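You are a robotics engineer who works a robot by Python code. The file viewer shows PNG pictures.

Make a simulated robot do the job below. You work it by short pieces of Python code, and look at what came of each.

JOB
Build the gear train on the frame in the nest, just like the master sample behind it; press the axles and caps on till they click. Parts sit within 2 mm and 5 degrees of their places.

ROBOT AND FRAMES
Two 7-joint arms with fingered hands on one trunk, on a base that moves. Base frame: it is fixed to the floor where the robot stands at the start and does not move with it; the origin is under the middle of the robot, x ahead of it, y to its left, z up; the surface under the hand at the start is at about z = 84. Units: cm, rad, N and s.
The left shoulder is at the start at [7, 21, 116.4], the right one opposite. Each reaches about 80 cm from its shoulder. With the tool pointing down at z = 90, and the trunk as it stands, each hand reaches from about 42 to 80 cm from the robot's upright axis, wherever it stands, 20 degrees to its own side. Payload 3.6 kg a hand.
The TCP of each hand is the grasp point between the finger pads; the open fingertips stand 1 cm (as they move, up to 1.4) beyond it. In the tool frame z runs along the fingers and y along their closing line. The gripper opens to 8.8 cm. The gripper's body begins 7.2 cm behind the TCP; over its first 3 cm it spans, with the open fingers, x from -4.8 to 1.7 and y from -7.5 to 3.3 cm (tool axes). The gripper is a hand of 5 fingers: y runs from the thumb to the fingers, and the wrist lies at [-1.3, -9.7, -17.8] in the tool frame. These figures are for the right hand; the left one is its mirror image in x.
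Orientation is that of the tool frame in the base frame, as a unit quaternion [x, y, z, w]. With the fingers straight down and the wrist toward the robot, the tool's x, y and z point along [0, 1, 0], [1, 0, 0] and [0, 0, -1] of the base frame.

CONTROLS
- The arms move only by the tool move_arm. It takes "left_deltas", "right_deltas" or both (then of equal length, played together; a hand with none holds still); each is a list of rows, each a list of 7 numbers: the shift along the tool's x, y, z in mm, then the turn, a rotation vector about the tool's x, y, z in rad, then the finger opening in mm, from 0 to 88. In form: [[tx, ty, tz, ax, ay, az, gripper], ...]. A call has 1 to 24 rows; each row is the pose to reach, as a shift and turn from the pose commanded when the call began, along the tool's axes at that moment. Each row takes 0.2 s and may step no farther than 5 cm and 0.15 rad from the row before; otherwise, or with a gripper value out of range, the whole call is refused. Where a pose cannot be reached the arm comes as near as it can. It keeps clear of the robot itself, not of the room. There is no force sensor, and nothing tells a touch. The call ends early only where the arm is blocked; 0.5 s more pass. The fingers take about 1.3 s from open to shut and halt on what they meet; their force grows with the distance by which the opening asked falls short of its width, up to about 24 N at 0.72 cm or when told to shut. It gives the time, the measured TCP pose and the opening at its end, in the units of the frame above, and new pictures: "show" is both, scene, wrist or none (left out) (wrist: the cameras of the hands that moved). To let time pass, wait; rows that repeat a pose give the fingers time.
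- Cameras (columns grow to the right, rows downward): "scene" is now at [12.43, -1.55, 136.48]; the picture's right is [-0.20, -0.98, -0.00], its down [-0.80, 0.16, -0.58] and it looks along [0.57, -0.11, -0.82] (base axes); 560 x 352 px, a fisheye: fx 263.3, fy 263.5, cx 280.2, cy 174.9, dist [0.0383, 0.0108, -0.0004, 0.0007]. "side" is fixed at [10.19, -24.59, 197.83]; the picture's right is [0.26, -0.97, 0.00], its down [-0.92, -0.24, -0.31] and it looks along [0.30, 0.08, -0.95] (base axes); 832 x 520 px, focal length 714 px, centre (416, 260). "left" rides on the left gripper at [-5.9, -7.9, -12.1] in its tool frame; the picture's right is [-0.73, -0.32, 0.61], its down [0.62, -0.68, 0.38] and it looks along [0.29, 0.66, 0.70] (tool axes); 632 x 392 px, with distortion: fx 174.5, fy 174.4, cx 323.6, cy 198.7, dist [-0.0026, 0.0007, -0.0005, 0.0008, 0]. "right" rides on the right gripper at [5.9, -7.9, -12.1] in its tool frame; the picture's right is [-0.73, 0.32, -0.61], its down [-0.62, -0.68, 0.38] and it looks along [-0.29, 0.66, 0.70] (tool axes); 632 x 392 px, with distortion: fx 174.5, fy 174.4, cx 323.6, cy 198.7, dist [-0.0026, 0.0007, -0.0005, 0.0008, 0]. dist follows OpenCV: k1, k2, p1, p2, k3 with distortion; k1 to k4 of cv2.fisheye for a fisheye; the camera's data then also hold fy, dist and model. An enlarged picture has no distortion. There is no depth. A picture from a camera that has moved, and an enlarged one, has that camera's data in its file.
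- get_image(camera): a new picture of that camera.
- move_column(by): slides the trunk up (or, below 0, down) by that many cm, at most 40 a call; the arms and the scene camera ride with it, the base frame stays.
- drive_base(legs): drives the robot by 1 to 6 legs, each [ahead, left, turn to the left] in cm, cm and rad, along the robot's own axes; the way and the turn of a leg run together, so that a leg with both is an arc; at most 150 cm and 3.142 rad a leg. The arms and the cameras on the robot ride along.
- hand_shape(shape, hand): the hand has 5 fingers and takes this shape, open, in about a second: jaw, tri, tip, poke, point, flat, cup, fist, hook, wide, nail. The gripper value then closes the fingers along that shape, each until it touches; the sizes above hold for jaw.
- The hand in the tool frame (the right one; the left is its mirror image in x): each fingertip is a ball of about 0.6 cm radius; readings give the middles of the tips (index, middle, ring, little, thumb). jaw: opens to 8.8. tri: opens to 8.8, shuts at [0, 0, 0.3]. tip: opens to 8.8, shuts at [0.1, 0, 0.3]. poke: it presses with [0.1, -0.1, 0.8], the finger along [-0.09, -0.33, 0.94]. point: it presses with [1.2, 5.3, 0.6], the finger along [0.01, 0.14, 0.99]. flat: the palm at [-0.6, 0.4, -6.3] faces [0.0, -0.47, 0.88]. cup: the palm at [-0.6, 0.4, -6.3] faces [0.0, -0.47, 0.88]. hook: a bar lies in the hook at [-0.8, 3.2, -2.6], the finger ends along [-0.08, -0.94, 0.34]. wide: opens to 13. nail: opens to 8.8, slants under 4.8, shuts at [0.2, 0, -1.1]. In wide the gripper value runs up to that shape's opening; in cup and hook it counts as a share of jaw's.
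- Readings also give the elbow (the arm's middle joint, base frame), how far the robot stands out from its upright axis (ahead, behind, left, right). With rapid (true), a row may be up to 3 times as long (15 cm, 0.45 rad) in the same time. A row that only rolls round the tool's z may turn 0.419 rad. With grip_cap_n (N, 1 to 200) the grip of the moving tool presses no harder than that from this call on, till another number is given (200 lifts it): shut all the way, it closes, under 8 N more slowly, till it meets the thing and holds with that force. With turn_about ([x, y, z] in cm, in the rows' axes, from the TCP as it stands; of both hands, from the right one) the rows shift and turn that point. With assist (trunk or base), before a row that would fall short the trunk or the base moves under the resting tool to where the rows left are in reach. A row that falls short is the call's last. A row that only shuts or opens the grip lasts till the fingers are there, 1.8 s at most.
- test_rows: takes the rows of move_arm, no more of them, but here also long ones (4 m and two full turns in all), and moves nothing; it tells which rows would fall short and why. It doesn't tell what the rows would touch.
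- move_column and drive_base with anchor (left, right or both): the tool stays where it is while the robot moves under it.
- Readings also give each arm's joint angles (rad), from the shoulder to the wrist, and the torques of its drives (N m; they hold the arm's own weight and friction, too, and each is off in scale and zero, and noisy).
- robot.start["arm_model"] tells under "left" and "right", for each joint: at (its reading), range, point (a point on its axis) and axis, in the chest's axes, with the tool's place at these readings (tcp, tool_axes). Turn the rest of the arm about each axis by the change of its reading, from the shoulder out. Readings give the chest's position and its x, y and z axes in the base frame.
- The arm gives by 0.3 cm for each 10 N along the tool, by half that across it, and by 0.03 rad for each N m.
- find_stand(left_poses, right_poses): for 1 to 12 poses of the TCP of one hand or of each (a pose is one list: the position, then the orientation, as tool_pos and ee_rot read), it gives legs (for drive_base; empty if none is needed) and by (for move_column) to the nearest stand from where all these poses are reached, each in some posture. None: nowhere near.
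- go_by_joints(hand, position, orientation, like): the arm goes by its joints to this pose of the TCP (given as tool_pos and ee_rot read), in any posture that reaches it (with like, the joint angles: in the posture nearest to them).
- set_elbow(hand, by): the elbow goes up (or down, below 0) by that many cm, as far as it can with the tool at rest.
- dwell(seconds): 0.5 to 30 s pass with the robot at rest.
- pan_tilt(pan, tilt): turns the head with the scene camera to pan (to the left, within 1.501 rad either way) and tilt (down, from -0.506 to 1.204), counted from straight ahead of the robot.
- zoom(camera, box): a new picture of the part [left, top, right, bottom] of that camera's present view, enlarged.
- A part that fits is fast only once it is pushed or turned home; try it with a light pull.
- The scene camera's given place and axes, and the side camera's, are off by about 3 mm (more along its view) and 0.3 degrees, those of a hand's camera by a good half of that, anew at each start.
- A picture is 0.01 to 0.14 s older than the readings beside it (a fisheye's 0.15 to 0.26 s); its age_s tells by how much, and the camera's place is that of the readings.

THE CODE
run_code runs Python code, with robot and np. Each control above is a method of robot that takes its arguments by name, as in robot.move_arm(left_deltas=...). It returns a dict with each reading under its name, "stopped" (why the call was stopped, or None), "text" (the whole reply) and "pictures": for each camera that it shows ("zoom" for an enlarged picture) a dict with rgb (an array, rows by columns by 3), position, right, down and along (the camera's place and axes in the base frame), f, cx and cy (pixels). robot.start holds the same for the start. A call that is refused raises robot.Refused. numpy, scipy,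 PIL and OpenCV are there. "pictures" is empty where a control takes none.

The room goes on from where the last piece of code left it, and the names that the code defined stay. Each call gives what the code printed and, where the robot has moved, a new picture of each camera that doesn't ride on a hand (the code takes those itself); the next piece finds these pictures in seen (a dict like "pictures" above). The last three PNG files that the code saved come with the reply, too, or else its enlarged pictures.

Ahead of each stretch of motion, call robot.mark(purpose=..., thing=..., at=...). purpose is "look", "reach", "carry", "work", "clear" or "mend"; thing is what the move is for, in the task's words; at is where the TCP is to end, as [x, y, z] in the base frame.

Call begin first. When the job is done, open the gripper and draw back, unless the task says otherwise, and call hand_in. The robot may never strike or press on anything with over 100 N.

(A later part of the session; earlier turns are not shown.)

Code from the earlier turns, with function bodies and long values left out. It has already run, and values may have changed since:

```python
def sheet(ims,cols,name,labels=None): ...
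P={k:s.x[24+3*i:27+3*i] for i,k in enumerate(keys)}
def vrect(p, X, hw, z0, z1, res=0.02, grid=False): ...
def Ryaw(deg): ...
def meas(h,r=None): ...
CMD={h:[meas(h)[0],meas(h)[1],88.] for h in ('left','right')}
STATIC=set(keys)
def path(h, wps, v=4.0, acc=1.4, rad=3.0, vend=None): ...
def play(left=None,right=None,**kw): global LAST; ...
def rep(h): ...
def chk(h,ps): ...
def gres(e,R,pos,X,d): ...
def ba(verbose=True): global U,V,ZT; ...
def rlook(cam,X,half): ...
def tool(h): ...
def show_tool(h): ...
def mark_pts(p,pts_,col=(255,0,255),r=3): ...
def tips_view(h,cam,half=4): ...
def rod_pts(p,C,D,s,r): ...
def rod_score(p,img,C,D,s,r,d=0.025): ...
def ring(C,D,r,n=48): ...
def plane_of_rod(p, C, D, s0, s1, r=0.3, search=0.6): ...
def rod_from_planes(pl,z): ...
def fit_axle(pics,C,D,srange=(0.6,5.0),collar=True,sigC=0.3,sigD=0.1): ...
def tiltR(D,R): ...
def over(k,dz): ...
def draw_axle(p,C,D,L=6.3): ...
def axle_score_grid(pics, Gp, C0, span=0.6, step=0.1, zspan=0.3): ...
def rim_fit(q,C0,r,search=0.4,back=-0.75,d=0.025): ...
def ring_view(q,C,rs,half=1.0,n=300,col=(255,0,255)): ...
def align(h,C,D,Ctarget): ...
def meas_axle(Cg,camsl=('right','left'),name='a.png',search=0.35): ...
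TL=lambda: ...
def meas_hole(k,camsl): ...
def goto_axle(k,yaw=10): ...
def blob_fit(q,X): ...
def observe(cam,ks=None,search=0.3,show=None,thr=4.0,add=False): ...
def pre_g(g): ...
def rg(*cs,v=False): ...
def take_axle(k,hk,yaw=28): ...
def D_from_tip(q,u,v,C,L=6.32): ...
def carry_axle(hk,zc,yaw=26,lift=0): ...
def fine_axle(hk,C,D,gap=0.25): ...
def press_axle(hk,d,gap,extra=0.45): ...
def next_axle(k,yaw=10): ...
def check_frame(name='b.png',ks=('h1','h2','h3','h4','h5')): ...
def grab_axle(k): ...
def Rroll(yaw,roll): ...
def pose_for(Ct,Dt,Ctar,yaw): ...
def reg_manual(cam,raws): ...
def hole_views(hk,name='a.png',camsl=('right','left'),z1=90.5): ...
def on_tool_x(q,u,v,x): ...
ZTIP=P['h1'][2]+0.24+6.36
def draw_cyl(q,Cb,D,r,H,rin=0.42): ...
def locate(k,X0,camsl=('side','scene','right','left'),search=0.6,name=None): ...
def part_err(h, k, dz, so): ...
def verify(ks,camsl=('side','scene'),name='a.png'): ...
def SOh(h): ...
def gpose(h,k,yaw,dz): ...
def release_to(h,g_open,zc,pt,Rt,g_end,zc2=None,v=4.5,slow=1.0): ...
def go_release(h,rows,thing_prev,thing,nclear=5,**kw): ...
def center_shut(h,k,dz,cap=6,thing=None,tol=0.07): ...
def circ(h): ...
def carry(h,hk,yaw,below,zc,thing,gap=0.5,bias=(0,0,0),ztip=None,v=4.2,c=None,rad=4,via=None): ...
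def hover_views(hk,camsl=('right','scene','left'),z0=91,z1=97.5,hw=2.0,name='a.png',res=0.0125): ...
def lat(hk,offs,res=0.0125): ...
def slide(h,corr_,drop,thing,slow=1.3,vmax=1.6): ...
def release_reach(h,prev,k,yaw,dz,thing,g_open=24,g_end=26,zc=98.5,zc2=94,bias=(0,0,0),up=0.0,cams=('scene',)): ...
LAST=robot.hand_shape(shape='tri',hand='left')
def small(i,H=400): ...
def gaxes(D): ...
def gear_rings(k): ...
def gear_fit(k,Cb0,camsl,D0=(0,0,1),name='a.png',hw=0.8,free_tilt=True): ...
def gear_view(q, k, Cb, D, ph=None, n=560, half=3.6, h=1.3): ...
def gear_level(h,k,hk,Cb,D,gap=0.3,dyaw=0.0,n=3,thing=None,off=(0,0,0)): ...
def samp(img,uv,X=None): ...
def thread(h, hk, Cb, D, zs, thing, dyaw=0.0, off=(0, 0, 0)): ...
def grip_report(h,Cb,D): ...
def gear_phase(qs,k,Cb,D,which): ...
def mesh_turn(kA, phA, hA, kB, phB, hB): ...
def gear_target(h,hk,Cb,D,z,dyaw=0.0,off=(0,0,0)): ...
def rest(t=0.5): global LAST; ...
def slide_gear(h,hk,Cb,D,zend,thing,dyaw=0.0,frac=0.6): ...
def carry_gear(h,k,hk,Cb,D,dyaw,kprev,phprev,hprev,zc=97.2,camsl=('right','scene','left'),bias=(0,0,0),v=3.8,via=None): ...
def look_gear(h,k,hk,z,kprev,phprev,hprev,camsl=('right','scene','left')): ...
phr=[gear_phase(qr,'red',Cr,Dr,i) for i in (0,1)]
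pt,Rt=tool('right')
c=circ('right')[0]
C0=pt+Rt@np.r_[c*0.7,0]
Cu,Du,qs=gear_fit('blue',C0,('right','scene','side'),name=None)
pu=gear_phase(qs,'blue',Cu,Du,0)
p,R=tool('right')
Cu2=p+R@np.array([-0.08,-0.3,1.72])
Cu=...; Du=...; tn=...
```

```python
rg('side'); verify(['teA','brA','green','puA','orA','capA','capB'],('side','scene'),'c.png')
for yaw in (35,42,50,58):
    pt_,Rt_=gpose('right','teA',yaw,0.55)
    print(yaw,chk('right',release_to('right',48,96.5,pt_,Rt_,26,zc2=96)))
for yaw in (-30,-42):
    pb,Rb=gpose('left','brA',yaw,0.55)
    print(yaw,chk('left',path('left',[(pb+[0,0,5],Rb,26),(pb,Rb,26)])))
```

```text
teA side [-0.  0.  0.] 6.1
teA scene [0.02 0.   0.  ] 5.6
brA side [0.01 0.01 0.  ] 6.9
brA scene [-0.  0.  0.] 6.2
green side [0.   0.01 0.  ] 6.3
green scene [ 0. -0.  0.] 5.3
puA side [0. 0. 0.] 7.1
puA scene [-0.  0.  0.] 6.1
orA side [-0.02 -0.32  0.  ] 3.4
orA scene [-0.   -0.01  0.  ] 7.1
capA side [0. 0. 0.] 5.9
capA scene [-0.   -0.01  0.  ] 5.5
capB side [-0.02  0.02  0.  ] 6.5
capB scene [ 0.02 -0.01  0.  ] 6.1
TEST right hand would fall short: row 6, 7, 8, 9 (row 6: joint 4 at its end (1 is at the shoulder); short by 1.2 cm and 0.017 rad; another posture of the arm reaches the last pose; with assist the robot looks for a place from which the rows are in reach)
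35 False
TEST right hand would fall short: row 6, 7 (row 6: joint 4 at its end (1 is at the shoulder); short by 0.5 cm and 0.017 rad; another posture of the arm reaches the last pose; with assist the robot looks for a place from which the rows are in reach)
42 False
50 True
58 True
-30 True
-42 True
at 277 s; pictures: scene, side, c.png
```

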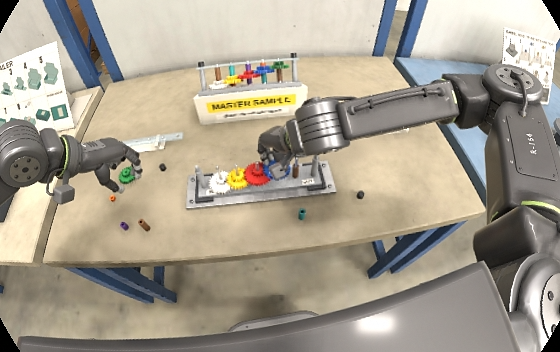

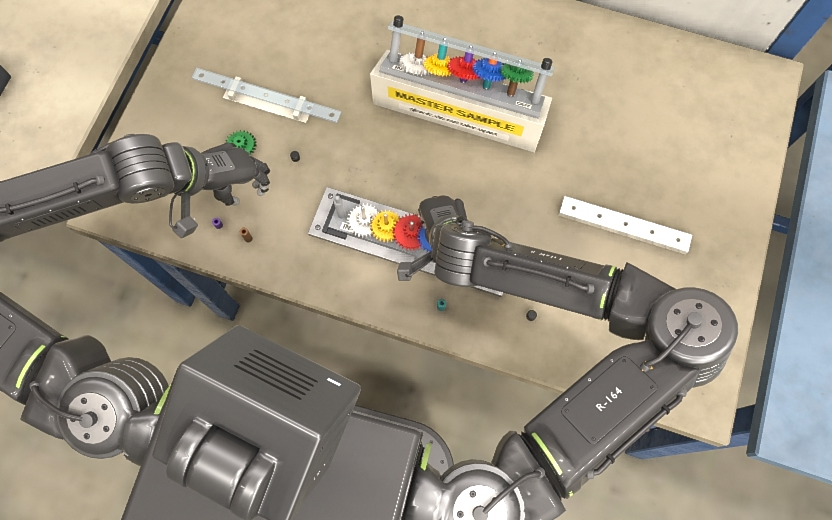

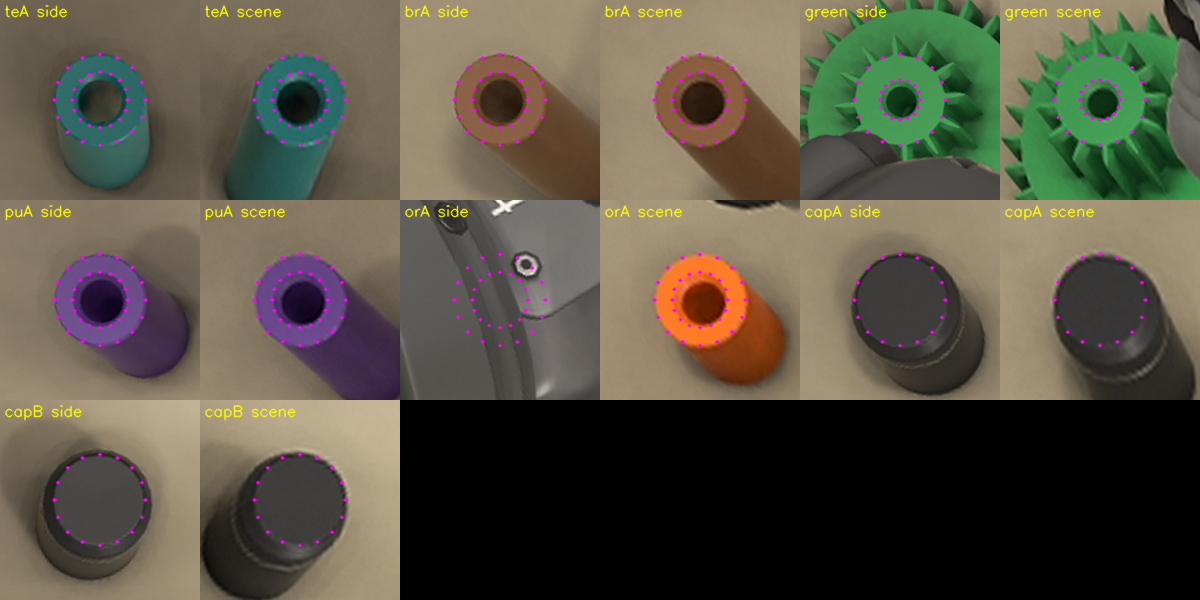

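```python
p,R,_=CMD['right']
robot.mark(purpose='clear',thing='blue gear on axle 4',at=p.tolist())
play(right=[(p,R,48)])
pr,Rr=gpose('right','teA',55,0.6); pr=pr+[0.05,0.05,0]
rr=release_to('right',48,97.0,pr,Rr,26,zc2=96.5)[1:]
pl,Rl=gpose('left','brA',-38,0.6); pl=pl+[0.05,-0.3,0]
rl=path('left',[(pl+[0,0,5],Rl,26),(pl,Rl,26)],v=2.0,acc=0.7); rl+=[rl[-1]]
rl=[tuple(CMD['left'])]*max(0,len(rr)-len(rl))+rl
robot.mark(purpose='reach',thing='teal spacer (right hand) and brown spacer (left hand)',at=pr.tolist())
if chk('right',rr) and chk('left',rl): play(left=rl,right=rr)
rest(); rg('scene','left','right','side')
show_tool('right'); show_tool('left')
SO=[0.0,0.0,0.27]
er=part_err('right','teA',0.6,np.array([-0.06,0.0,0.27])); el=part_err('left','brA',0.6,np.array([0.0,0.0,0.3])); print(er,el)
sheet([small(tips_view(h,c,3.5)) for h,c in (('right','right'),('right','scene'),('left','left'),('left','scene'))],2,'a.png')
Cu,Du,qu=gear_fit('blue',np.r_[P['h4'][:2],89.3],('scene','right','left'),name=None); print(Cu-P['h4'])
phu=[gear_phase(qu,'blue',Cu,Du,i) for i in (0,1)]
sheet([gear_view(q,'blue',Cu,Du,phu,n=600,half=4.6) for q in qu],3,'b.png')
```

```text
right t 278.3 pos [ 48.46 -17.02  91.23] err [-0.003  0.112  0.005] rot err [-0.004  0.002 -0.002] open 4.82 q [ 1.66  0.76 -1.91  2.22  0.8  -1.01  1.25] chest z 115.22
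left t 280.9 pos [41.78 12.99 87.28] err [-0.104  0.11  -0.088] rot err [-0.004 -0.002 -0.001] open 2.53 q [ 1.69  1.45 -2.11  2.35  0.99 -0.65  0.45] chest z 115.45
right t 280.9 pos [ 38.86 -21.01  86.55] err [0.055 0.039 0.086] rot err [ 0.002 -0.001  0.002] open 2.77 q [ 1.58  1.04 -2.05  2.42  0.76 -0.72  0.74] chest z 115.45
right cam-tool [ 38.786 -21.065  86.397] minus cmd [-0.019 -0.016 -0.067] minus reading [-0.054 -0.005 -0.113] rot [ 0.     0.001 -0.   ]
left cam-tool [41.755 13.085 87.325] minus cmd [-0.129  0.205 -0.044] minus reading [-0.035  0.095  0.035] rot [-0.    -0.002 -0.002]
right teA own-camera fit [ 0. -0.  0.] 5.1 part in tool [ 0.006 -0.046  0.203]
left brA own-camera fit [-0.02  0.01  0.  ] 5.5 part in tool [0.123 0.003 0.227]
[ 0.066 -0.046 -0.067] [ 0.123  0.003 -0.073]
blue bottom [ 48.323 -17.532  89.146] axis [ 0.016 -0.039  0.999] tilt 2.4 score 0.266
[0.079 0.03  2.82 ]
blue wheel [(-1.2, 0.108), (5.2, 0.006), (2.0, 0.006)] pitch 12.9
blue pinion [(8.9, 0.105), (-7.8, 0.001), (-0.7, 0.025)] pitch 22.5
at 281 s; pictures: scene, side, a.png, b.png
```

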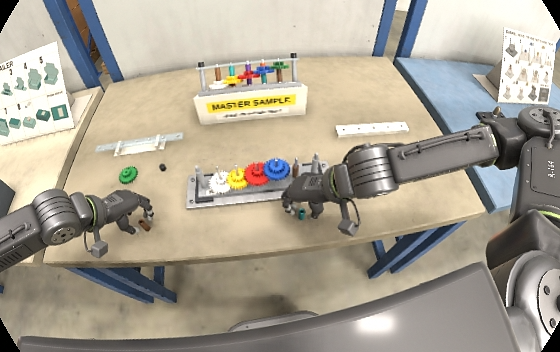

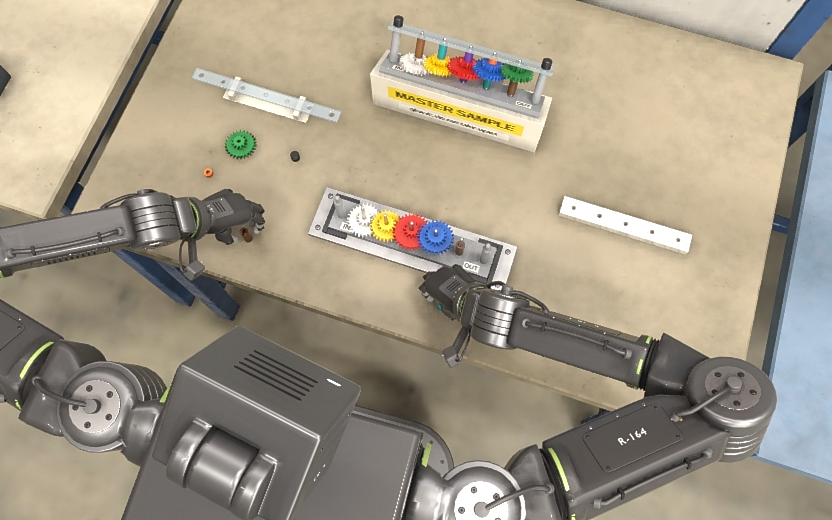

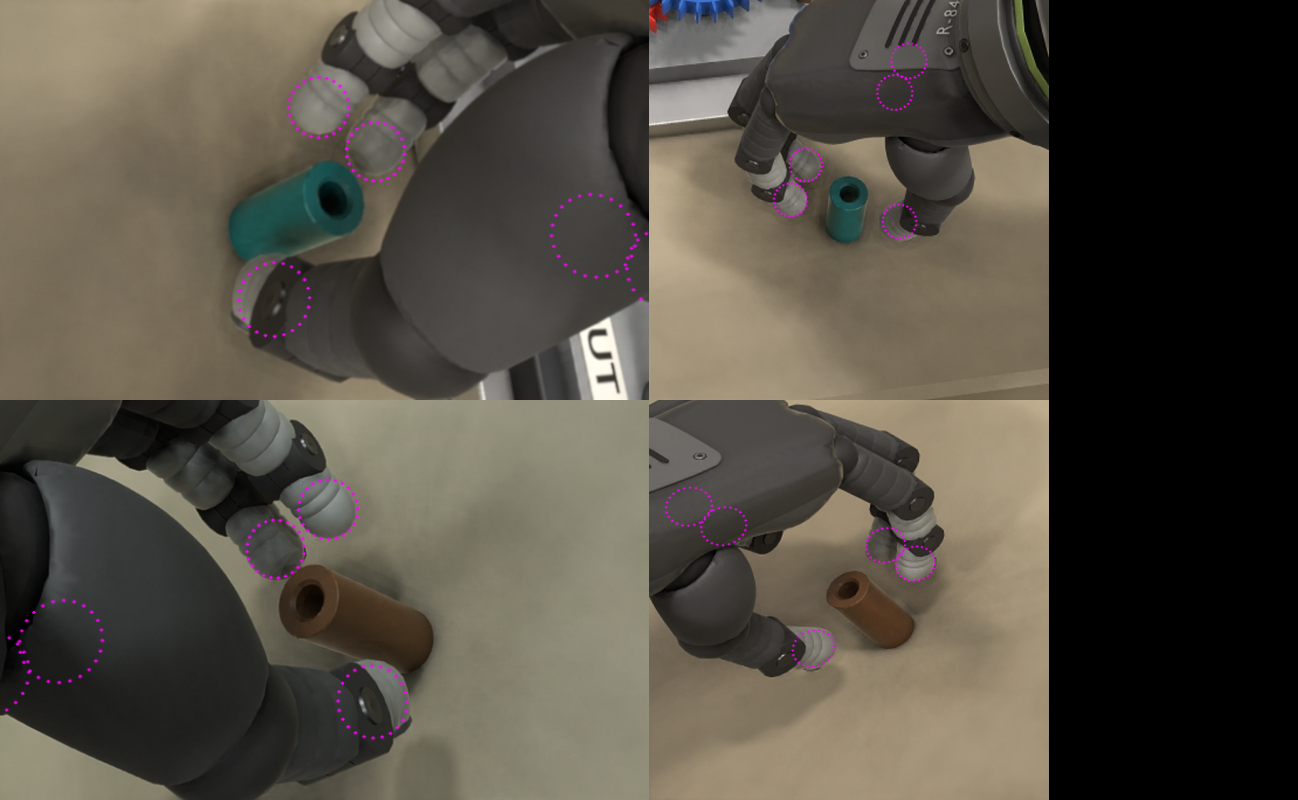

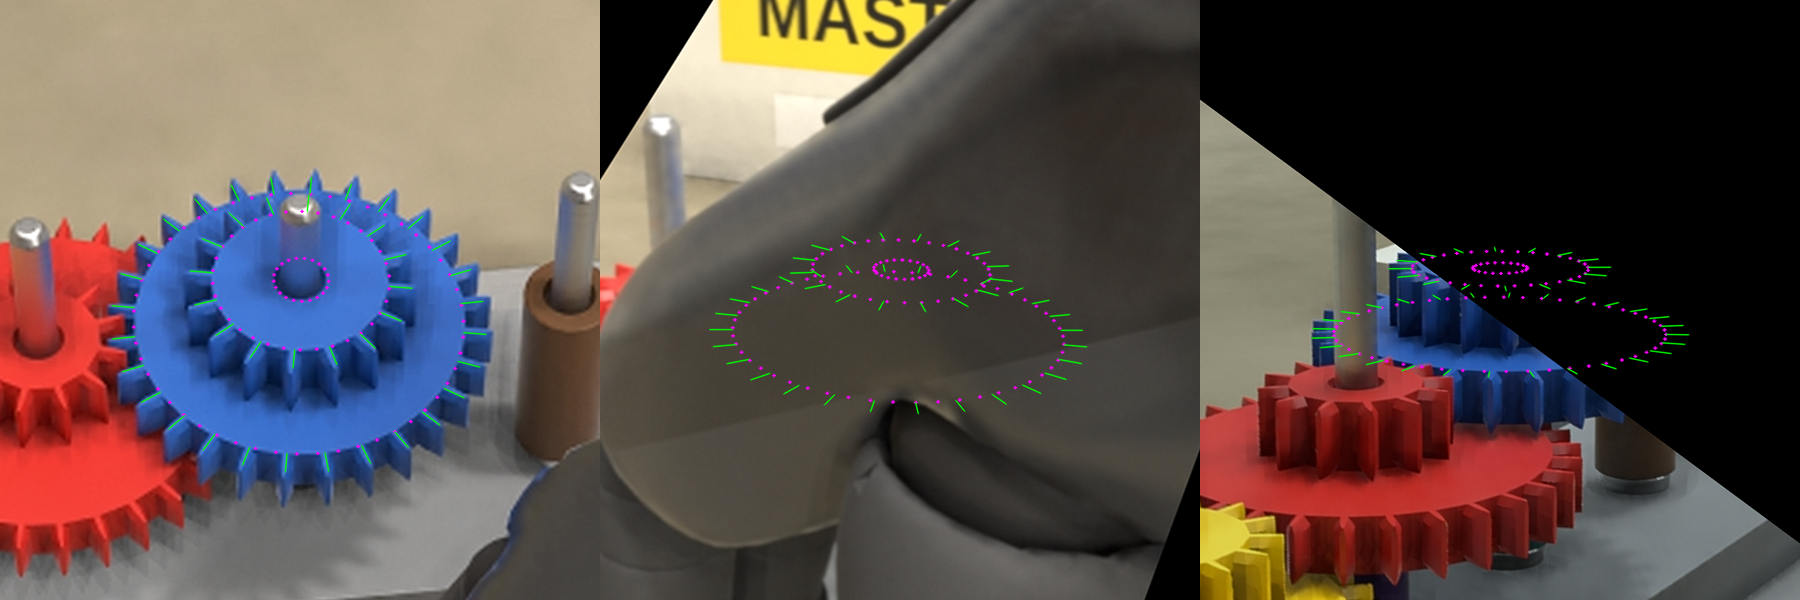

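```python
p,R,g=CMD['left']; pl=p+R@np.array([0.1,0,0]); pr,Rr,gr=CMD['right']
robot.mark(purpose='reach',thing='brown spacer (left hand) and teal spacer (right hand)',at=pl.tolist())
play(left=[(pl,R,g),(pl,R,0)],right=[(pr,Rr,gr),(pr,Rr,0)],grip_cap_n=6)
STATIC.discard('teA'); STATIC.discard('brA')
rg('scene','left','right')
for h in ('left','right'): show_tool(h); print(LAST[h+'_fingertips'],circ(h))
belowL=tool('left')[0][2]-ZT; belowR=tool('right')[0][2]-ZT; print(belowL,belowR)
if all(0.9<circ(h)[1]<1.35 for h in ('left','right')):
    p,R,g=CMD['left']; c=circ('left')[0]*0.6; R2=Ryaw(-30)
    tl=np.r_[P['h1'][:2],ZTIP+0.5+belowL]-R2@np.r_[c,0]+[0.17,-0.25,0]
    rl=path('left',[(np.r_[p[:2],98.6],R,0),(np.r_[tl[:2],98.4],R2,0),(tl,R2,0)],v=3.2,acc=1.1,rad=3.0)
    p,R,g=CMD['right']; tr=np.array([42.5,-21.0,97.5]); R3=Ryaw(50)
    rr=path('right',[(p+[0,0,9],R,0),(tr,R3,0)],v=2.5,acc=0.8,rad=3)
    robot.mark(purpose='carry',thing='brown spacer to axle 1 (left hand), teal spacer toward the frame (right hand)',at=tl.tolist())
    if chk('right',rr) and chk('left',rl): play(left=rl,right=rr)
    rest(); rg('scene','left','right')
    for h in ('left','right'): show_tool(h); print(LAST[h+'_fingertips'],circ(h))
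    hover_views('h1',('left','scene','right'),z1=98)
```

```text
left t 283.0 pos [41.91 13.06 87.25] err [-0.036  0.101 -0.118] rot err [-0.004 -0.002 -0.001] open 0.53 q [ 1.69  1.45 -2.11  2.35  1.   -0.65  0.45] chest z 115.45
right t 283.0 pos [ 38.85 -21.06  86.52] err [ 0.045 -0.011  0.056] rot err [ 0.002 -0.001  0.002] open 0.79 q [ 1.57  1.04 -2.05  2.42  0.76 -0.72  0.73] chest z 115.45
left cam-tool [41.747 13.188 87.324] minus cmd [-0.199  0.229 -0.045] minus reading [-0.163  0.128  0.074] rot [-0.001 -0.003 -0.003]
[[-0.66, 0.78, 0.29], [0.69, 0.94, 0.41], [2.03, -0.62, -4.89], [3.01, -0.69, -5.43], [-0.02, -1.02, 0.31]] (array([0.112, 0.041]), np.float64(1.0689390381304993), np.float64(0.33666666666666667))
right cam-tool [ 38.844 -21.1    86.357] minus cmd [ 0.04  -0.052 -0.107] minus reading [-0.006 -0.04  -0.163] rot [0.001 0.    0.001]
[[0.71, 0.71, 0.31], [-0.77, 0.83, 0.32], [-2.1, -0.6, -4.76], [-3.11, -0.72, -5.33], [0.02, -1.15, 0.2]] (array([-0.096, -0.049]), np.float64(1.1072958800907584), np.float64(0.27666666666666667))
3.2296230705773326 2.2628476516640035
left t 286.8 pos [48.99 -5.35 96.6 ] err [-0.14   0.329 -0.056] rot err [-0.003  0.001  0.   ] open 0.41 q [ 1.81  0.71 -1.87  2.19  1.03 -1.01  1.16] chest z 115.5
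right t 286.8 pos [ 42.42 -20.97  97.5 ] err [-0.08  0.03  0.  ] rot err [-0.001  0.004  0.002] open 0.62 q [ 1.86  1.04 -1.9   2.4   1.25 -0.85  0.62] chest z 115.5
left cam-tool [48.967 -5.285 96.712] minus cmd [-0.162  0.394  0.056] minus reading [-0.033  0.055  0.112] rot [-0.003  0.     0.002]
[[-0.72, 0.72, 0.38], [0.69, 0.94, 0.41], [2.17, -0.27, -5.49], [3.06, -0.54, -5.85], [-0.02, -1.02, 0.31]] (array([0.108, 0.042]), np.float64(1.069935623722627), np.float64(0.3666666666666667))
right cam-tool [ 42.484 -21.033  97.421] minus cmd [-0.016 -0.033 -0.079] minus reading [ 0.064 -0.053 -0.079] rot [-0.001  0.001  0.004]
[[0.69, 0.58, 0.31], [-0.77, 0.83, 0.32], [-2.1, -0.37, -5.33], [-3.09, -0.61, -5.81], [0.02, -1.15, 0.2]] (array([-0.174, -0.08 ]), np.float64(1.0875502960851458), np.float64(0.27666666666666667))
at 287 s; pictures: scene, side, a.png
```

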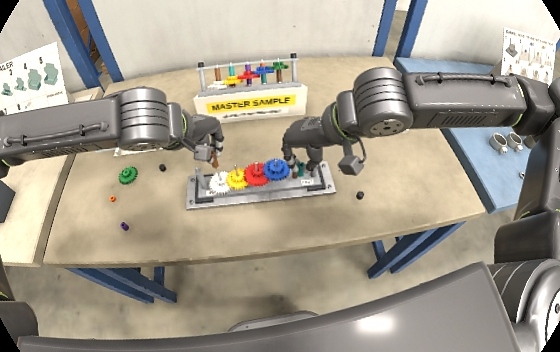

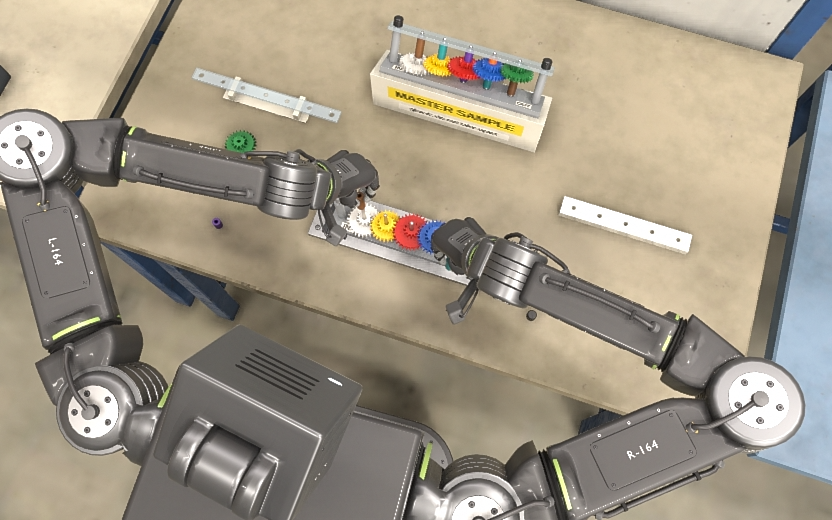

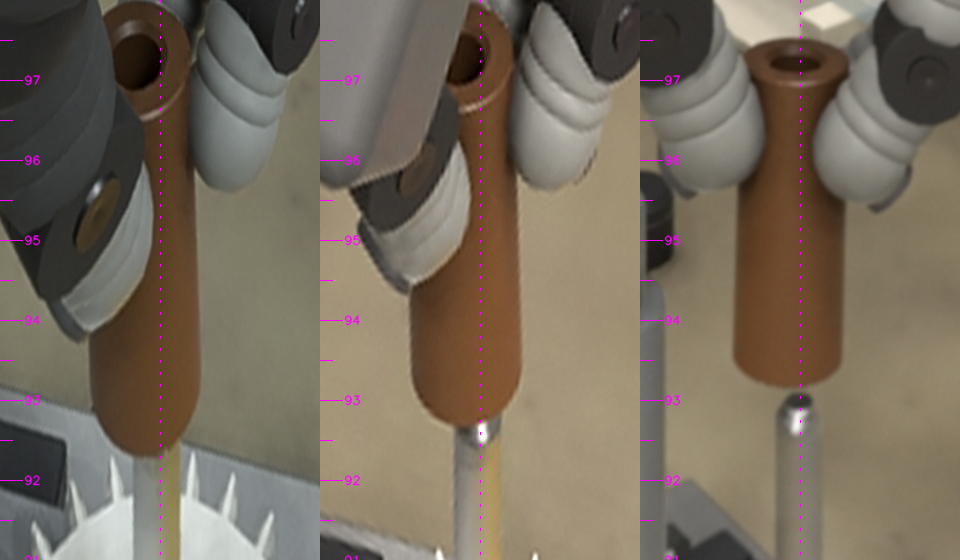

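```python
o=lat('h1',dict(left=-13,scene=-13,right=-11))
def slide2(h,corr_,drop,thing):
    p,R,g=CMD[h]; p1=p+corr_; e0=meas(h)[0][2]-p[2]
    robot.mark(purpose='carry',thing=thing,at=(p1-[0,0,drop]).tolist())
    segs=[[0.2,0.6,1.2,1.9,2.5],list(np.linspace(2.5,drop,max(2,int(np.ceil((drop-2.5)/0.9)))+1)[1:])] if drop>2.9 else [[0.2,0.6,1.1]+list(np.linspace(1.1,drop,4)[1:])]
    for sg in segs:
        play(**{h:[(p1-[0,0,z],R,g) for z in sg]})
        e=meas(h)[0][2]-CMD[h][0][2]-e0
        if e>0.35: print('BLOCKED',e); break
    print(LAST[h+'_fingertips']); rg('scene','left','right'); return show_tool(h)
pt,Rt=slide2('left',-o,96.71-belowL-88.4-0.15,'brown spacer down axle 1')
hover_views('h1',('left','scene','right'),z0=86,z1=95,hw=4,res=0.02)
```

```text
offset [-0.043  0.158] resid [ 0.001 -0.001  0.   ]
left t 288.8 pos [49.04 -5.53 94.16] err [-0.133  0.307  0.004] rot err [-0.003  0.001  0.   ] open 0.55 q [ 1.75  0.7  -1.89  2.18  0.95 -1.    1.2 ] chest z 115.5
left t 289.9 pos [49.08 -5.59 91.76] err [-0.093  0.247  0.034] rot err [-0.003  0.001  0.   ] open 0.55 q [ 1.69  0.69 -1.91  2.17  0.87 -0.99  1.22] chest z 115.5
[[-0.7, 0.75, 0.13], [0.69, 0.93, 0.24], [2.17, -0.27, -5.49], [3.06, -0.54, -5.85], [-0.02, -1.02, 0.31]]
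left cam-tool [49.086 -5.479 91.763] minus cmd [-0.086  0.358  0.038] minus reading [0.006 0.111 0.003] rot [-0.002  0.001  0.001]
at 290 s; pictures: scene, side, a.png
```

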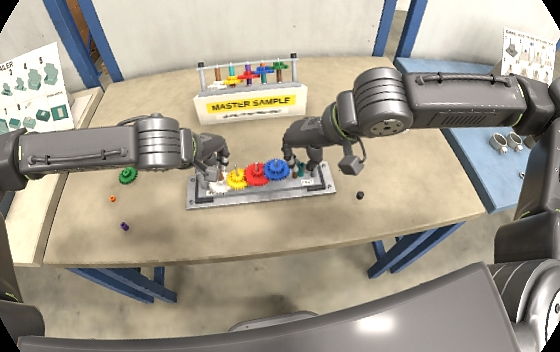

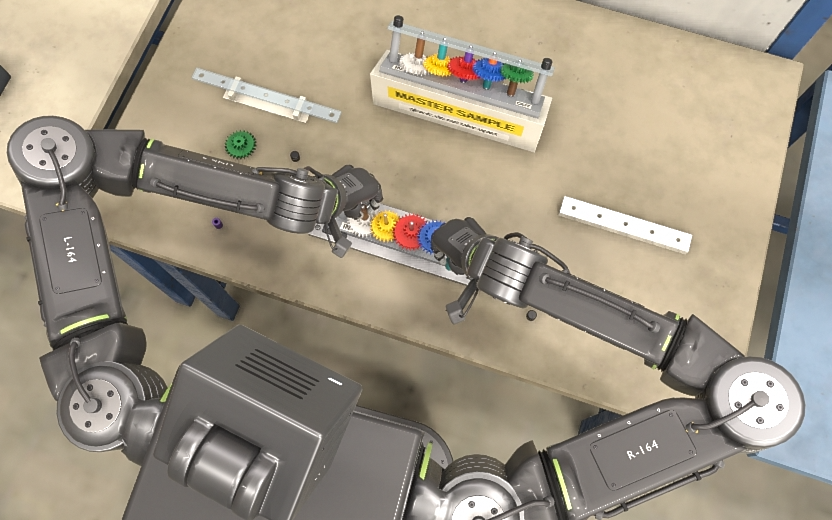

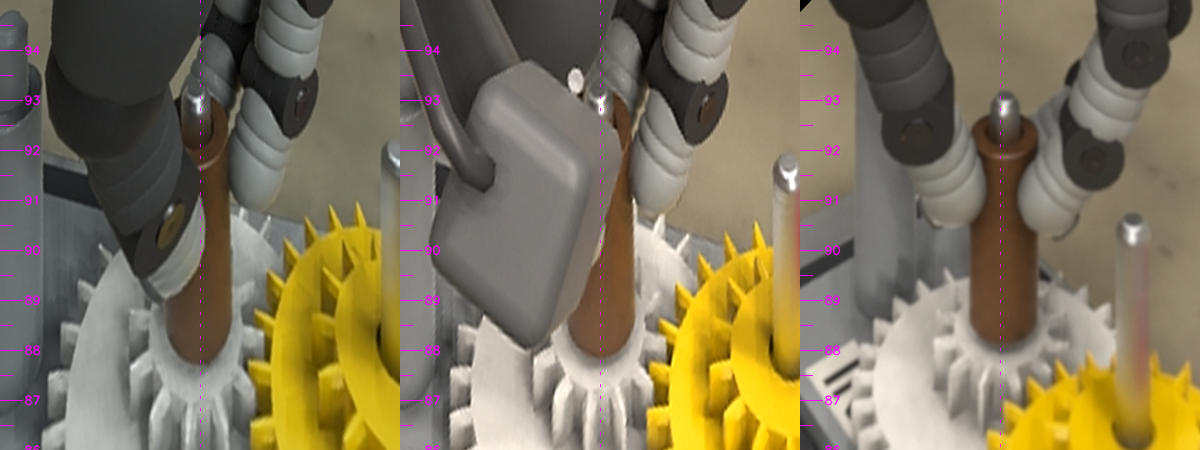

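```python
ims=release_reach('left','brown spacer on axle 1','green',-32,0.38,'green gear',g_open=24,g_end=42,zc=97.5,zc2=95,bias=np.array([0.13,-0.27,0]))
print(LAST['left_fingertips'])
sheet(ims,2,'a.png')
ims=[]
for cc in ('right','scene'):
    for k in ('h1','h2','h3','h4'):
        q=rlook(cc,P[k]+[0,0,4.3],4.5); q['rgb']=draw_axle(q,P[k]+[0,0,0.24],np.array([0,0,1.]))
        ims.append(vrect(q,P[k],1.2,87.2,93.8,0.012,True))
sheet(ims,9,'b.png')
```

```text
left t 291.8 pos [49.09 -5.6  91.72] err [-0.083  0.237 -0.006] rot err [-0.003  0.001  0.   ] open 2.28 q [ 1.68  0.69 -1.91  2.17  0.87 -0.98  1.22] chest z 115.5
left t 295.4 pos [57.86 20.1  85.79] err [-0.221  0.233  0.006] rot err [-0.004 -0.002 -0.   ] open 4.12 q [ 1.59  1.14 -1.98  1.66  1.58 -0.53 -0.06] chest z 115.51
left cam-tool [57.876 20.112 85.866] minus cmd [-0.205  0.246  0.082] minus reading [0.016 0.012 0.076] rot [-0.001 -0.002 -0.003]
left green own-camera fit [-0.  0.  0.] 5.2 part in tool [0.06  0.05  0.352]
[0.06  0.05  0.082]
[[-0.69, 2.66, 0.24], [0.69, 2.7, 0.32], [2.11, -0.51, -4.59], [2.98, -0.69, -5.22], [0.07, -2.72, 0.28]]
at 295 s; pictures: scene, side, a.png, b.png
```

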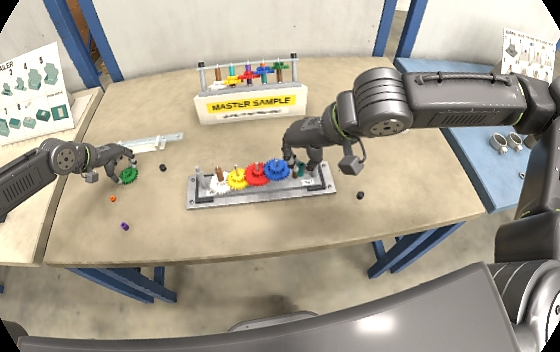

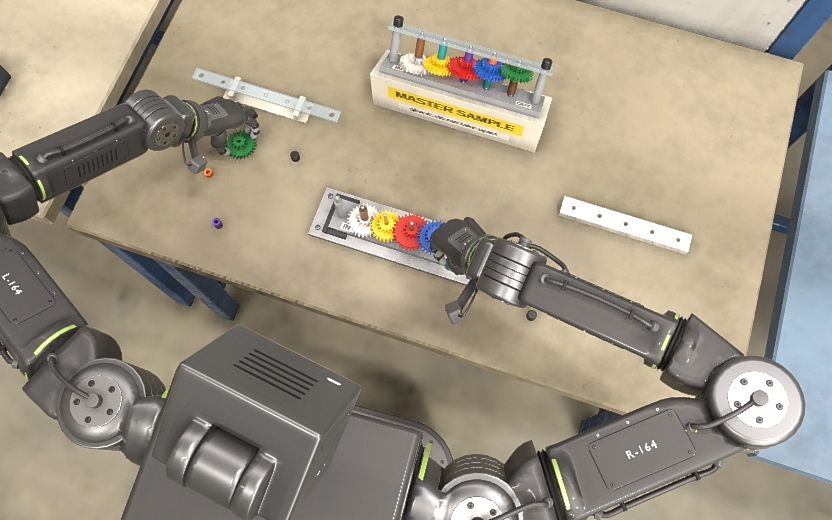

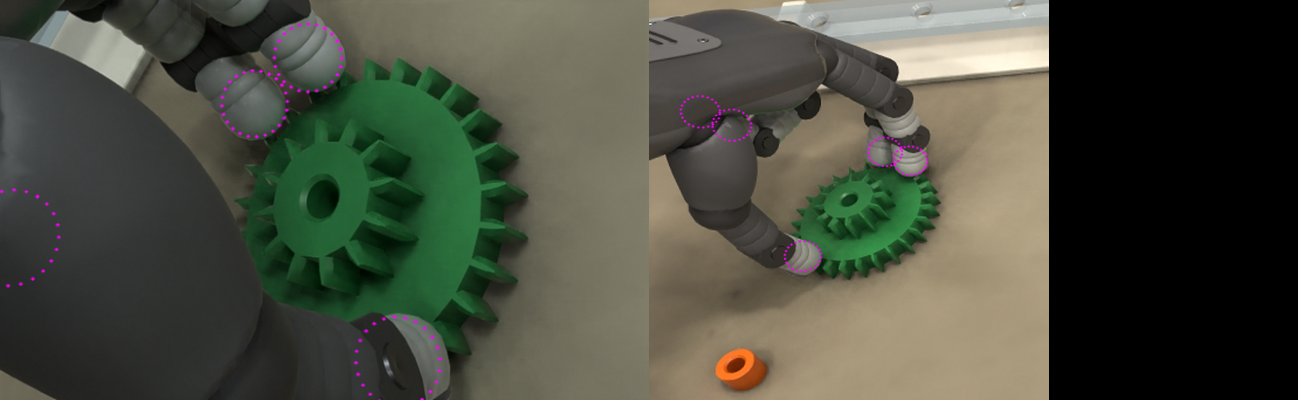

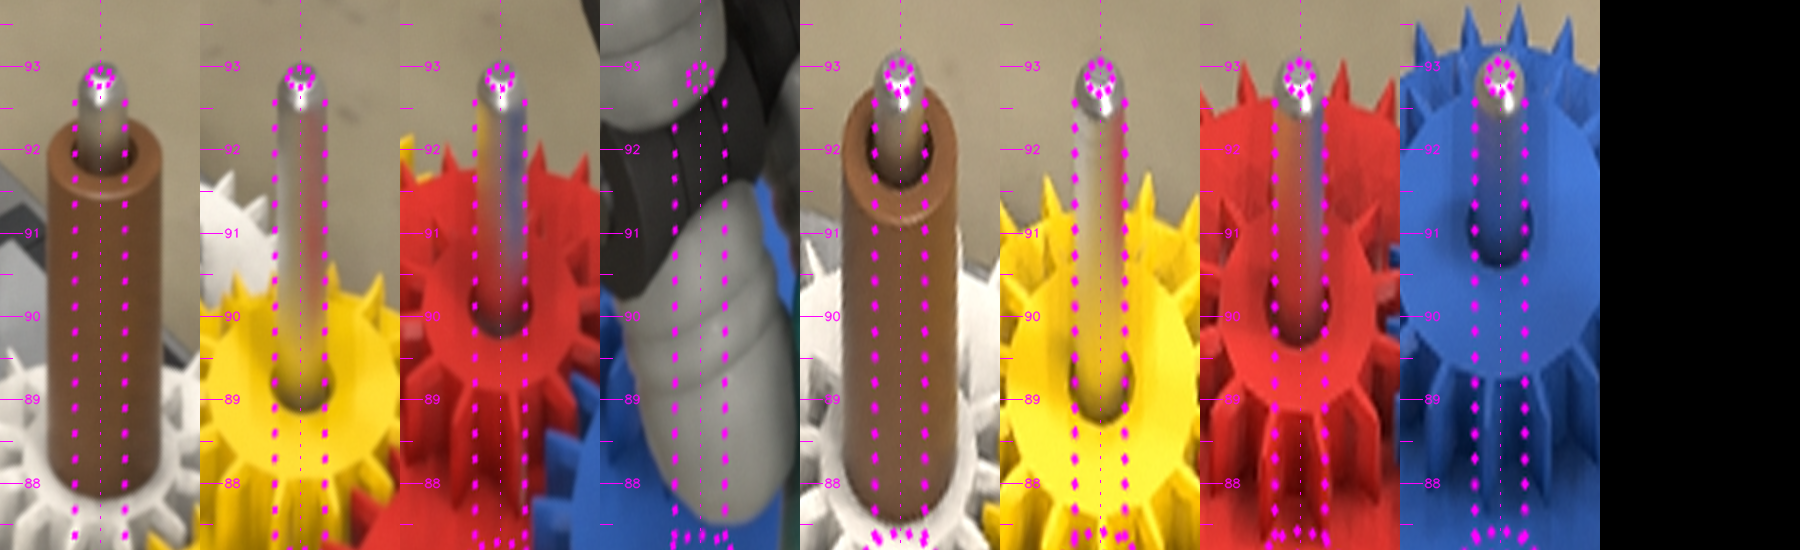

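```python
p,R,g=CMD['left']; pl=p+R@np.array([0.05,0.05,0.17])
robot.mark(purpose='reach',thing='green gear',at=pl.tolist())
play(left=[(pl,R,g),(pl,R,0)],grip_cap_n=6); STATIC.discard('green')
rest(); rg('scene','left','side'); print(LAST['left_fingertips'],circ('left'))
pt,Rt=show_tool('left'); c=circ('left')[0]
C0=pt+Rt@np.r_[c*0.7,0]; C0[2]=ZT
Cg,Dg,qs=gear_fit('green',C0,('left','scene','side'),name=None); grip_report('left',Cg,Dg)
pg=gear_phase(qs,'green',Cg,Dg,0)
Cu,Du,qu=gear_fit('blue',np.r_[P['h4'][:2],89.3],('scene','side'),name=None); print(Cu-P['h4'])
phu=[gear_phase(qu,'blue',Cu,Du,i) for i in (0,1)]
tn=mesh_turn('blue',phu[1],'h4','green',pg,'h5'); print('turn',tn)
sheet([gear_view(q,'green',Cg,Dg,(pg,None),n=600,half=3.8) for q in qs],3,'a.png')
```

```text
left t 296.5 pos [58.06 19.99 85.79] err [-0.09   0.107  0.176] rot err [-0.006 -0.006 -0.004] open 3.39 q [ 1.59  1.13 -1.97  1.65  1.59 -0.53 -0.07] chest z 115.51
[[-0.72, 2.15, 0.28], [0.76, 2.08, 0.33], [2.05, -0.66, -5.08], [3.0, -0.59, -5.57], [-0.06, -2.29, 0.11]] (array([-0.081, -0.024]), np.float64(2.266005589597892), np.float64(0.24000000000000002))
left cam-tool [57.986 20.132 85.765] minus cmd [-0.164  0.249  0.151] minus reading [-0.064  0.132  0.005] rot [-0.004 -0.006 -0.003]
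green bottom [58.018 19.982 84.018] axis [0.138 0.    0.99 ] tilt 7.9 score 0.489
in tool [-0.108  0.094  1.748] [ 0.073  0.124 -0.99 ]
  ball 0 height 1.66 radius 2.0
  ball 1 height 1.71 radius 1.94
  ball 4 height 1.33 radius 2.57
green wheel [(-6.1, 0.009), (-2.6, 0.034), (-3.0, 0.031)] pitch 13.8
blue bottom [ 48.284 -17.558  89.226] axis [ 0.001 -0.009  1.   ] tilt 0.5 score 0.327
[0.04  0.004 2.899]
blue wheel [(-1.5, 0.11), (-6.3, 0.007)] pitch 12.9
blue pinion [(8.2, 0.116), (5.2, 0.019)] pitch 22.5
turn 6.3184399109845595
at 297 s; pictures: scene, side, a.png
```

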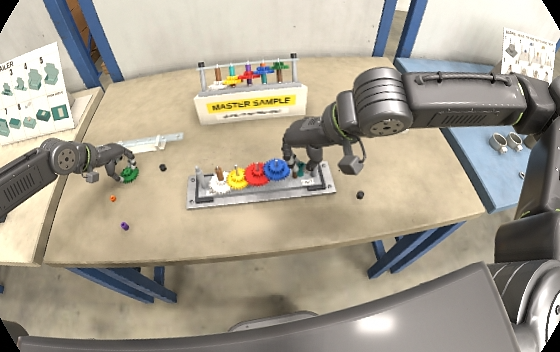

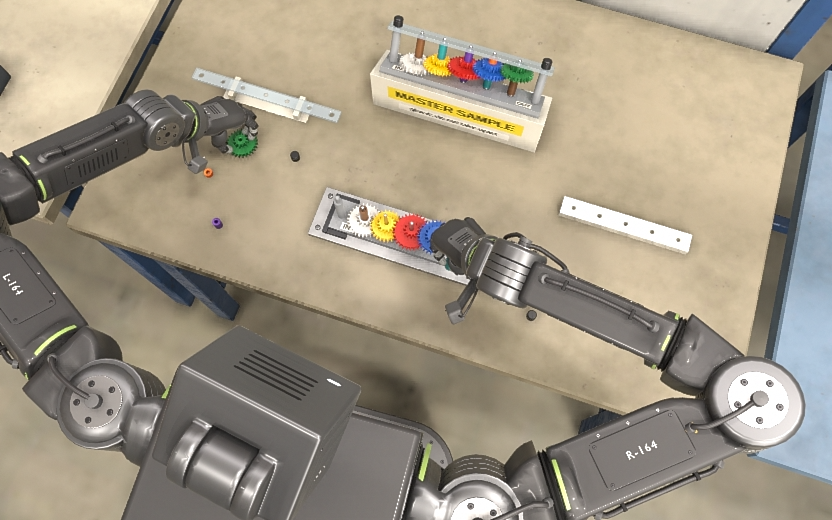

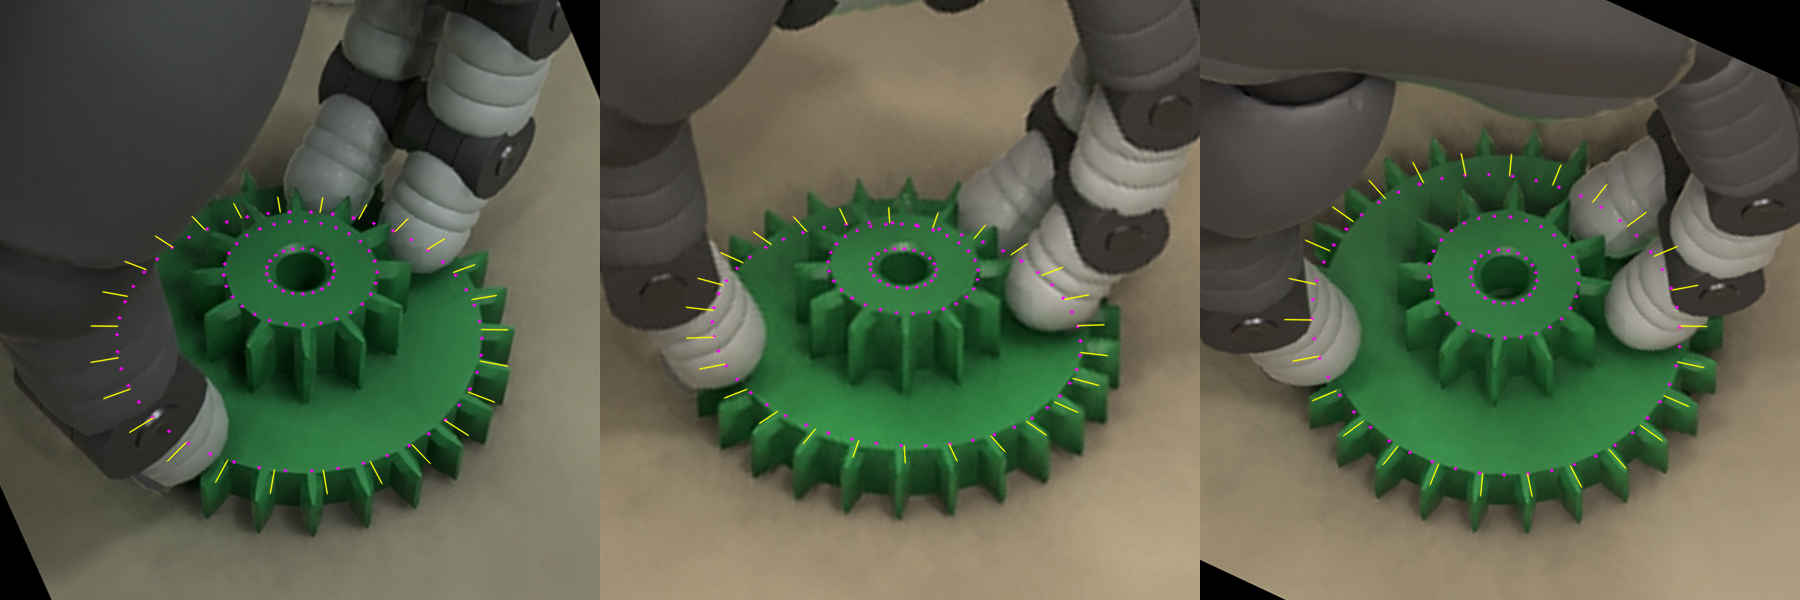

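```python
p,R,g=CMD['left']; pl=p+[0,0,0.17]
robot.mark(purpose='reach',thing='green gear',at=pl.tolist())
play(left=[(pl,R,0),(pl,R,0),(pl,R,0)])
rest(); rg('scene','left','side'); print(LAST['left_fingertips'],circ('left'))
pt,Rt=show_tool('left'); c=circ('left')[0]
C0=pt+Rt@np.r_[c*0.7,0]; C0[2]=ZT
Cg,Dg,qs=gear_fit('green',C0,('left','scene','side'),name=None); grip_report('left',Cg,Dg)
pg=gear_phase(qs,'green',Cg,Dg,0)
tn=mesh_turn('blue',8.5,'h4','green',pg,'h5'); print('turn',tn)
sheet([gear_view(q,'green',Cg,Dg,(pg,None),n=600,half=3.8) for q in qs],3,'a.png')
```

```text
left t 297.8 pos [58.03 19.98 85.78] err [-0.12   0.097 -0.004] rot err [-0.005 -0.003 -0.002] open 3.02 q [ 1.59  1.13 -1.97  1.66  1.59 -0.53 -0.07] chest z 115.51
[[-0.72, 1.88, 0.33], [0.66, 1.77, 0.23], [2.11, -0.41, -5.38], [3.15, -0.59, -5.84], [-0.04, -1.68, 0.17]] (array([-0.164,  0.141]), np.float64(1.825448503132655), np.float64(0.24333333333333337))
left cam-tool [57.972 20.076 85.78 ] minus cmd [-0.178  0.194 -0.004] minus reading [0.152 0.116 0.14 ] rot [-0.004 -0.002 -0.004]
green bottom [58.094 19.969 83.999] axis [0.056 0.027 0.998] tilt 3.5 score 0.514
in tool [-0.022  0.154  1.781] [ 0.05   0.036 -0.998]
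  ball 0 height 1.48 radius 1.84
  ball 1 height 1.64 radius 1.67
  ball 4 height 1.54 radius 1.89
green wheel [(6.4, 0.023), (-6.4, 0.056), (6.9, 0.046)] pitch 13.8
turn -4.269518098293654
at 298 s; pictures: scene, side, a.png
```

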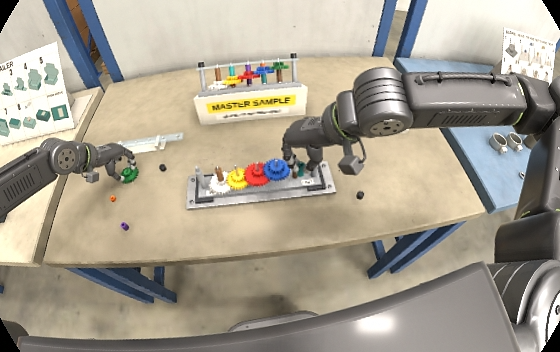

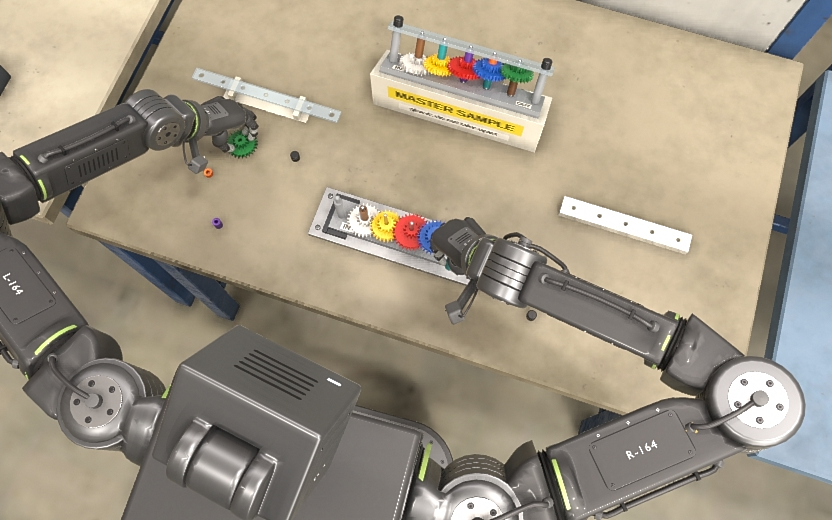

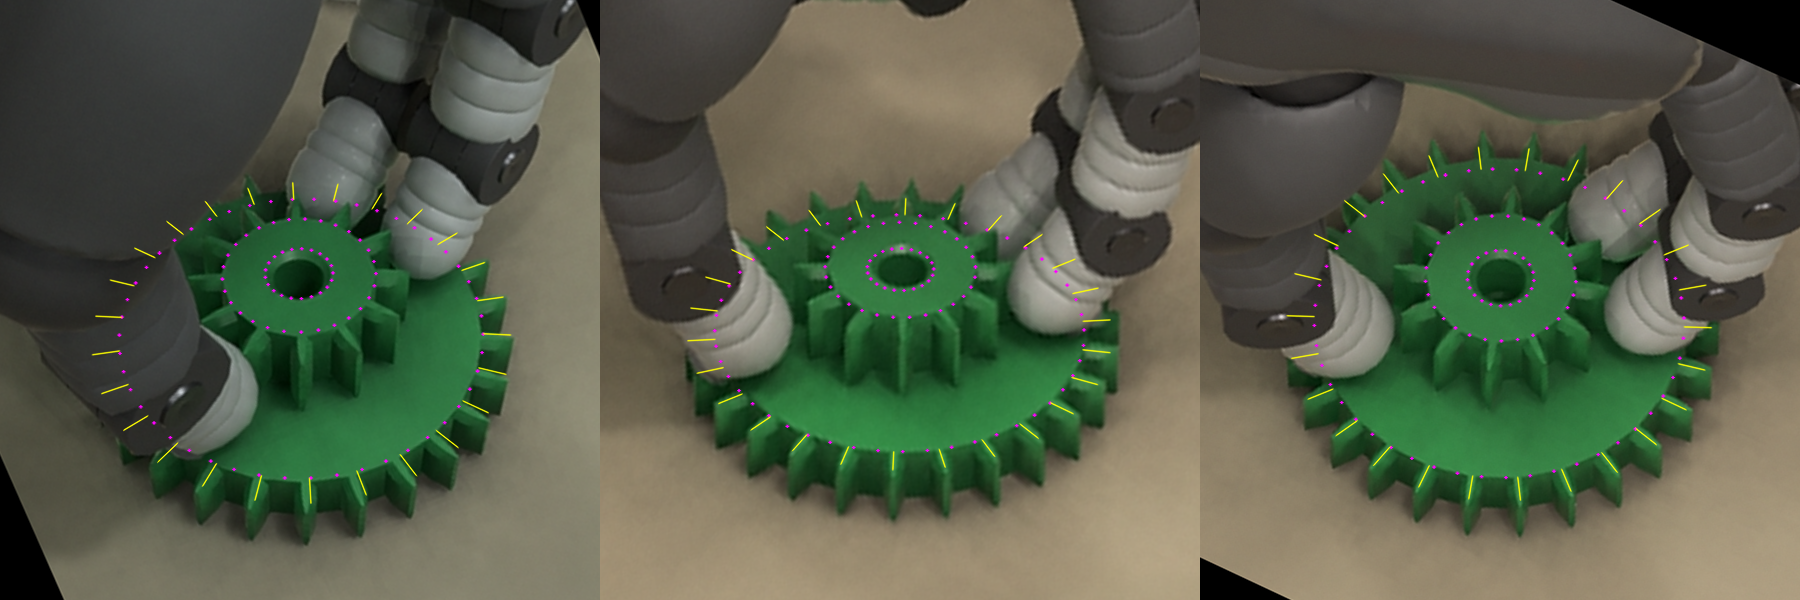

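```python
rest(); print(LAST['left_fingertips'],circ('left'),LAST['left_opening'])
p,R,g=CMD['left']; tl=np.array([51.5,9.0,98.0]); R2=Ryaw(-40)
rl=path('left',[(p+[0,0,8],R,0),(tl,R2,0)],v=2.8,acc=0.8,rad=3.5)
p,R,g=CMD['right']; c=circ('right')[0]*0.8; R3=Ryaw(32)
tr=np.r_[P['h2'][:2],ZTIP+0.5+belowR]-R3@np.r_[c,0]+[0.0,0.09,0.05]
rr=path('right',[(np.r_[tr[:2],97.2],R3,0),(tr,R3,0)],v=2.5,acc=0.8,rad=1.5)
robot.mark(purpose='carry',thing='teal spacer to axle 2 (right hand), green gear toward the frame (left hand)',at=tr.tolist())
if chk('right',rr) and chk('left',rl): play(left=rl,right=rr)
rest(); rg('scene','left','right')
for h in ('left','right'): show_tool(h); print(LAST[h+'_fingertips'],circ(h))
hover_views('h2',('right','scene','left'),z1=98)
pt,Rt=tool('left'); c=circ('left')[0]
Cg,Dg,qs=gear_fit('green',pt+Rt@np.r_[c*0.7,1.75],('left','scene','side'),name='b.png'); grip_report('left',Cg,Dg)
```

```text
[[-0.81, 1.78, 0.26], [0.72, 1.69, 0.21], [2.08, -0.4, -5.5], [3.15, -0.59, -5.84], [-0.04, -1.68, 0.17]] (array([-0.14 ,  0.113]), np.float64(1.7961454354288415), np.float64(0.21333333333333335)) 2.63
left t 301.5 pos [51.42  9.35 97.9 ] err [-0.08  0.35 -0.1 ] rot err [-0.001 -0.003  0.005] open 2.09 q [ 1.89  1.16 -1.94  2.1   1.46 -0.81  0.3 ] chest z 115.46
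right t 301.5 pos [48.62 -8.83 95.7 ] err [-0.145  0.106 -0.039] rot err [-0.003  0.004  0.002] open 0.56 q [ 1.76  0.49 -1.83  2.09  1.01 -1.06  1.25] chest z 115.46
left cam-tool [51.357  9.34  97.993] minus cmd [-0.143  0.34  -0.007] minus reading [-0.083 -0.01   0.103] rot [-0.002 -0.001  0.002]
[[-0.66, 1.69, 0.33], [0.78, 1.66, 0.32], [2.14, -0.43, -5.42], [3.09, -0.58, -5.81], [-0.09, -1.52, 0.35]] (array([0.028, 0.157]), np.float64(1.680799030540209), np.float64(0.3333333333333333))
right cam-tool [48.695 -8.879 95.681] minus cmd [-0.07   0.057 -0.058] minus reading [ 0.075 -0.049 -0.019] rot [-0.005  0.003  0.004]
[[0.8, 0.55, 0.26], [-0.69, 0.91, 0.35], [-2.08, -0.34, -5.42], [-3.1, -0.45, -5.93], [-0.04, -1.13, 0.15]] (array([-0.13 , -0.035]), np.float64(1.098605552393289), np.float64(0.25333333333333335))
green bottom [51.098  9.23  96.078] axis [0.159 0.03  0.987] tilt 9.3 score 0.482
in tool [-0.247 -0.131  1.915] [ 0.124  0.105 -0.987]
  ball 0 height 1.7 radius 1.76
  ball 1 height 1.89 radius 1.8
  ball 4 height 1.42 radius 1.55
at 302 s; pictures: scene, side, a.png, b.png
```

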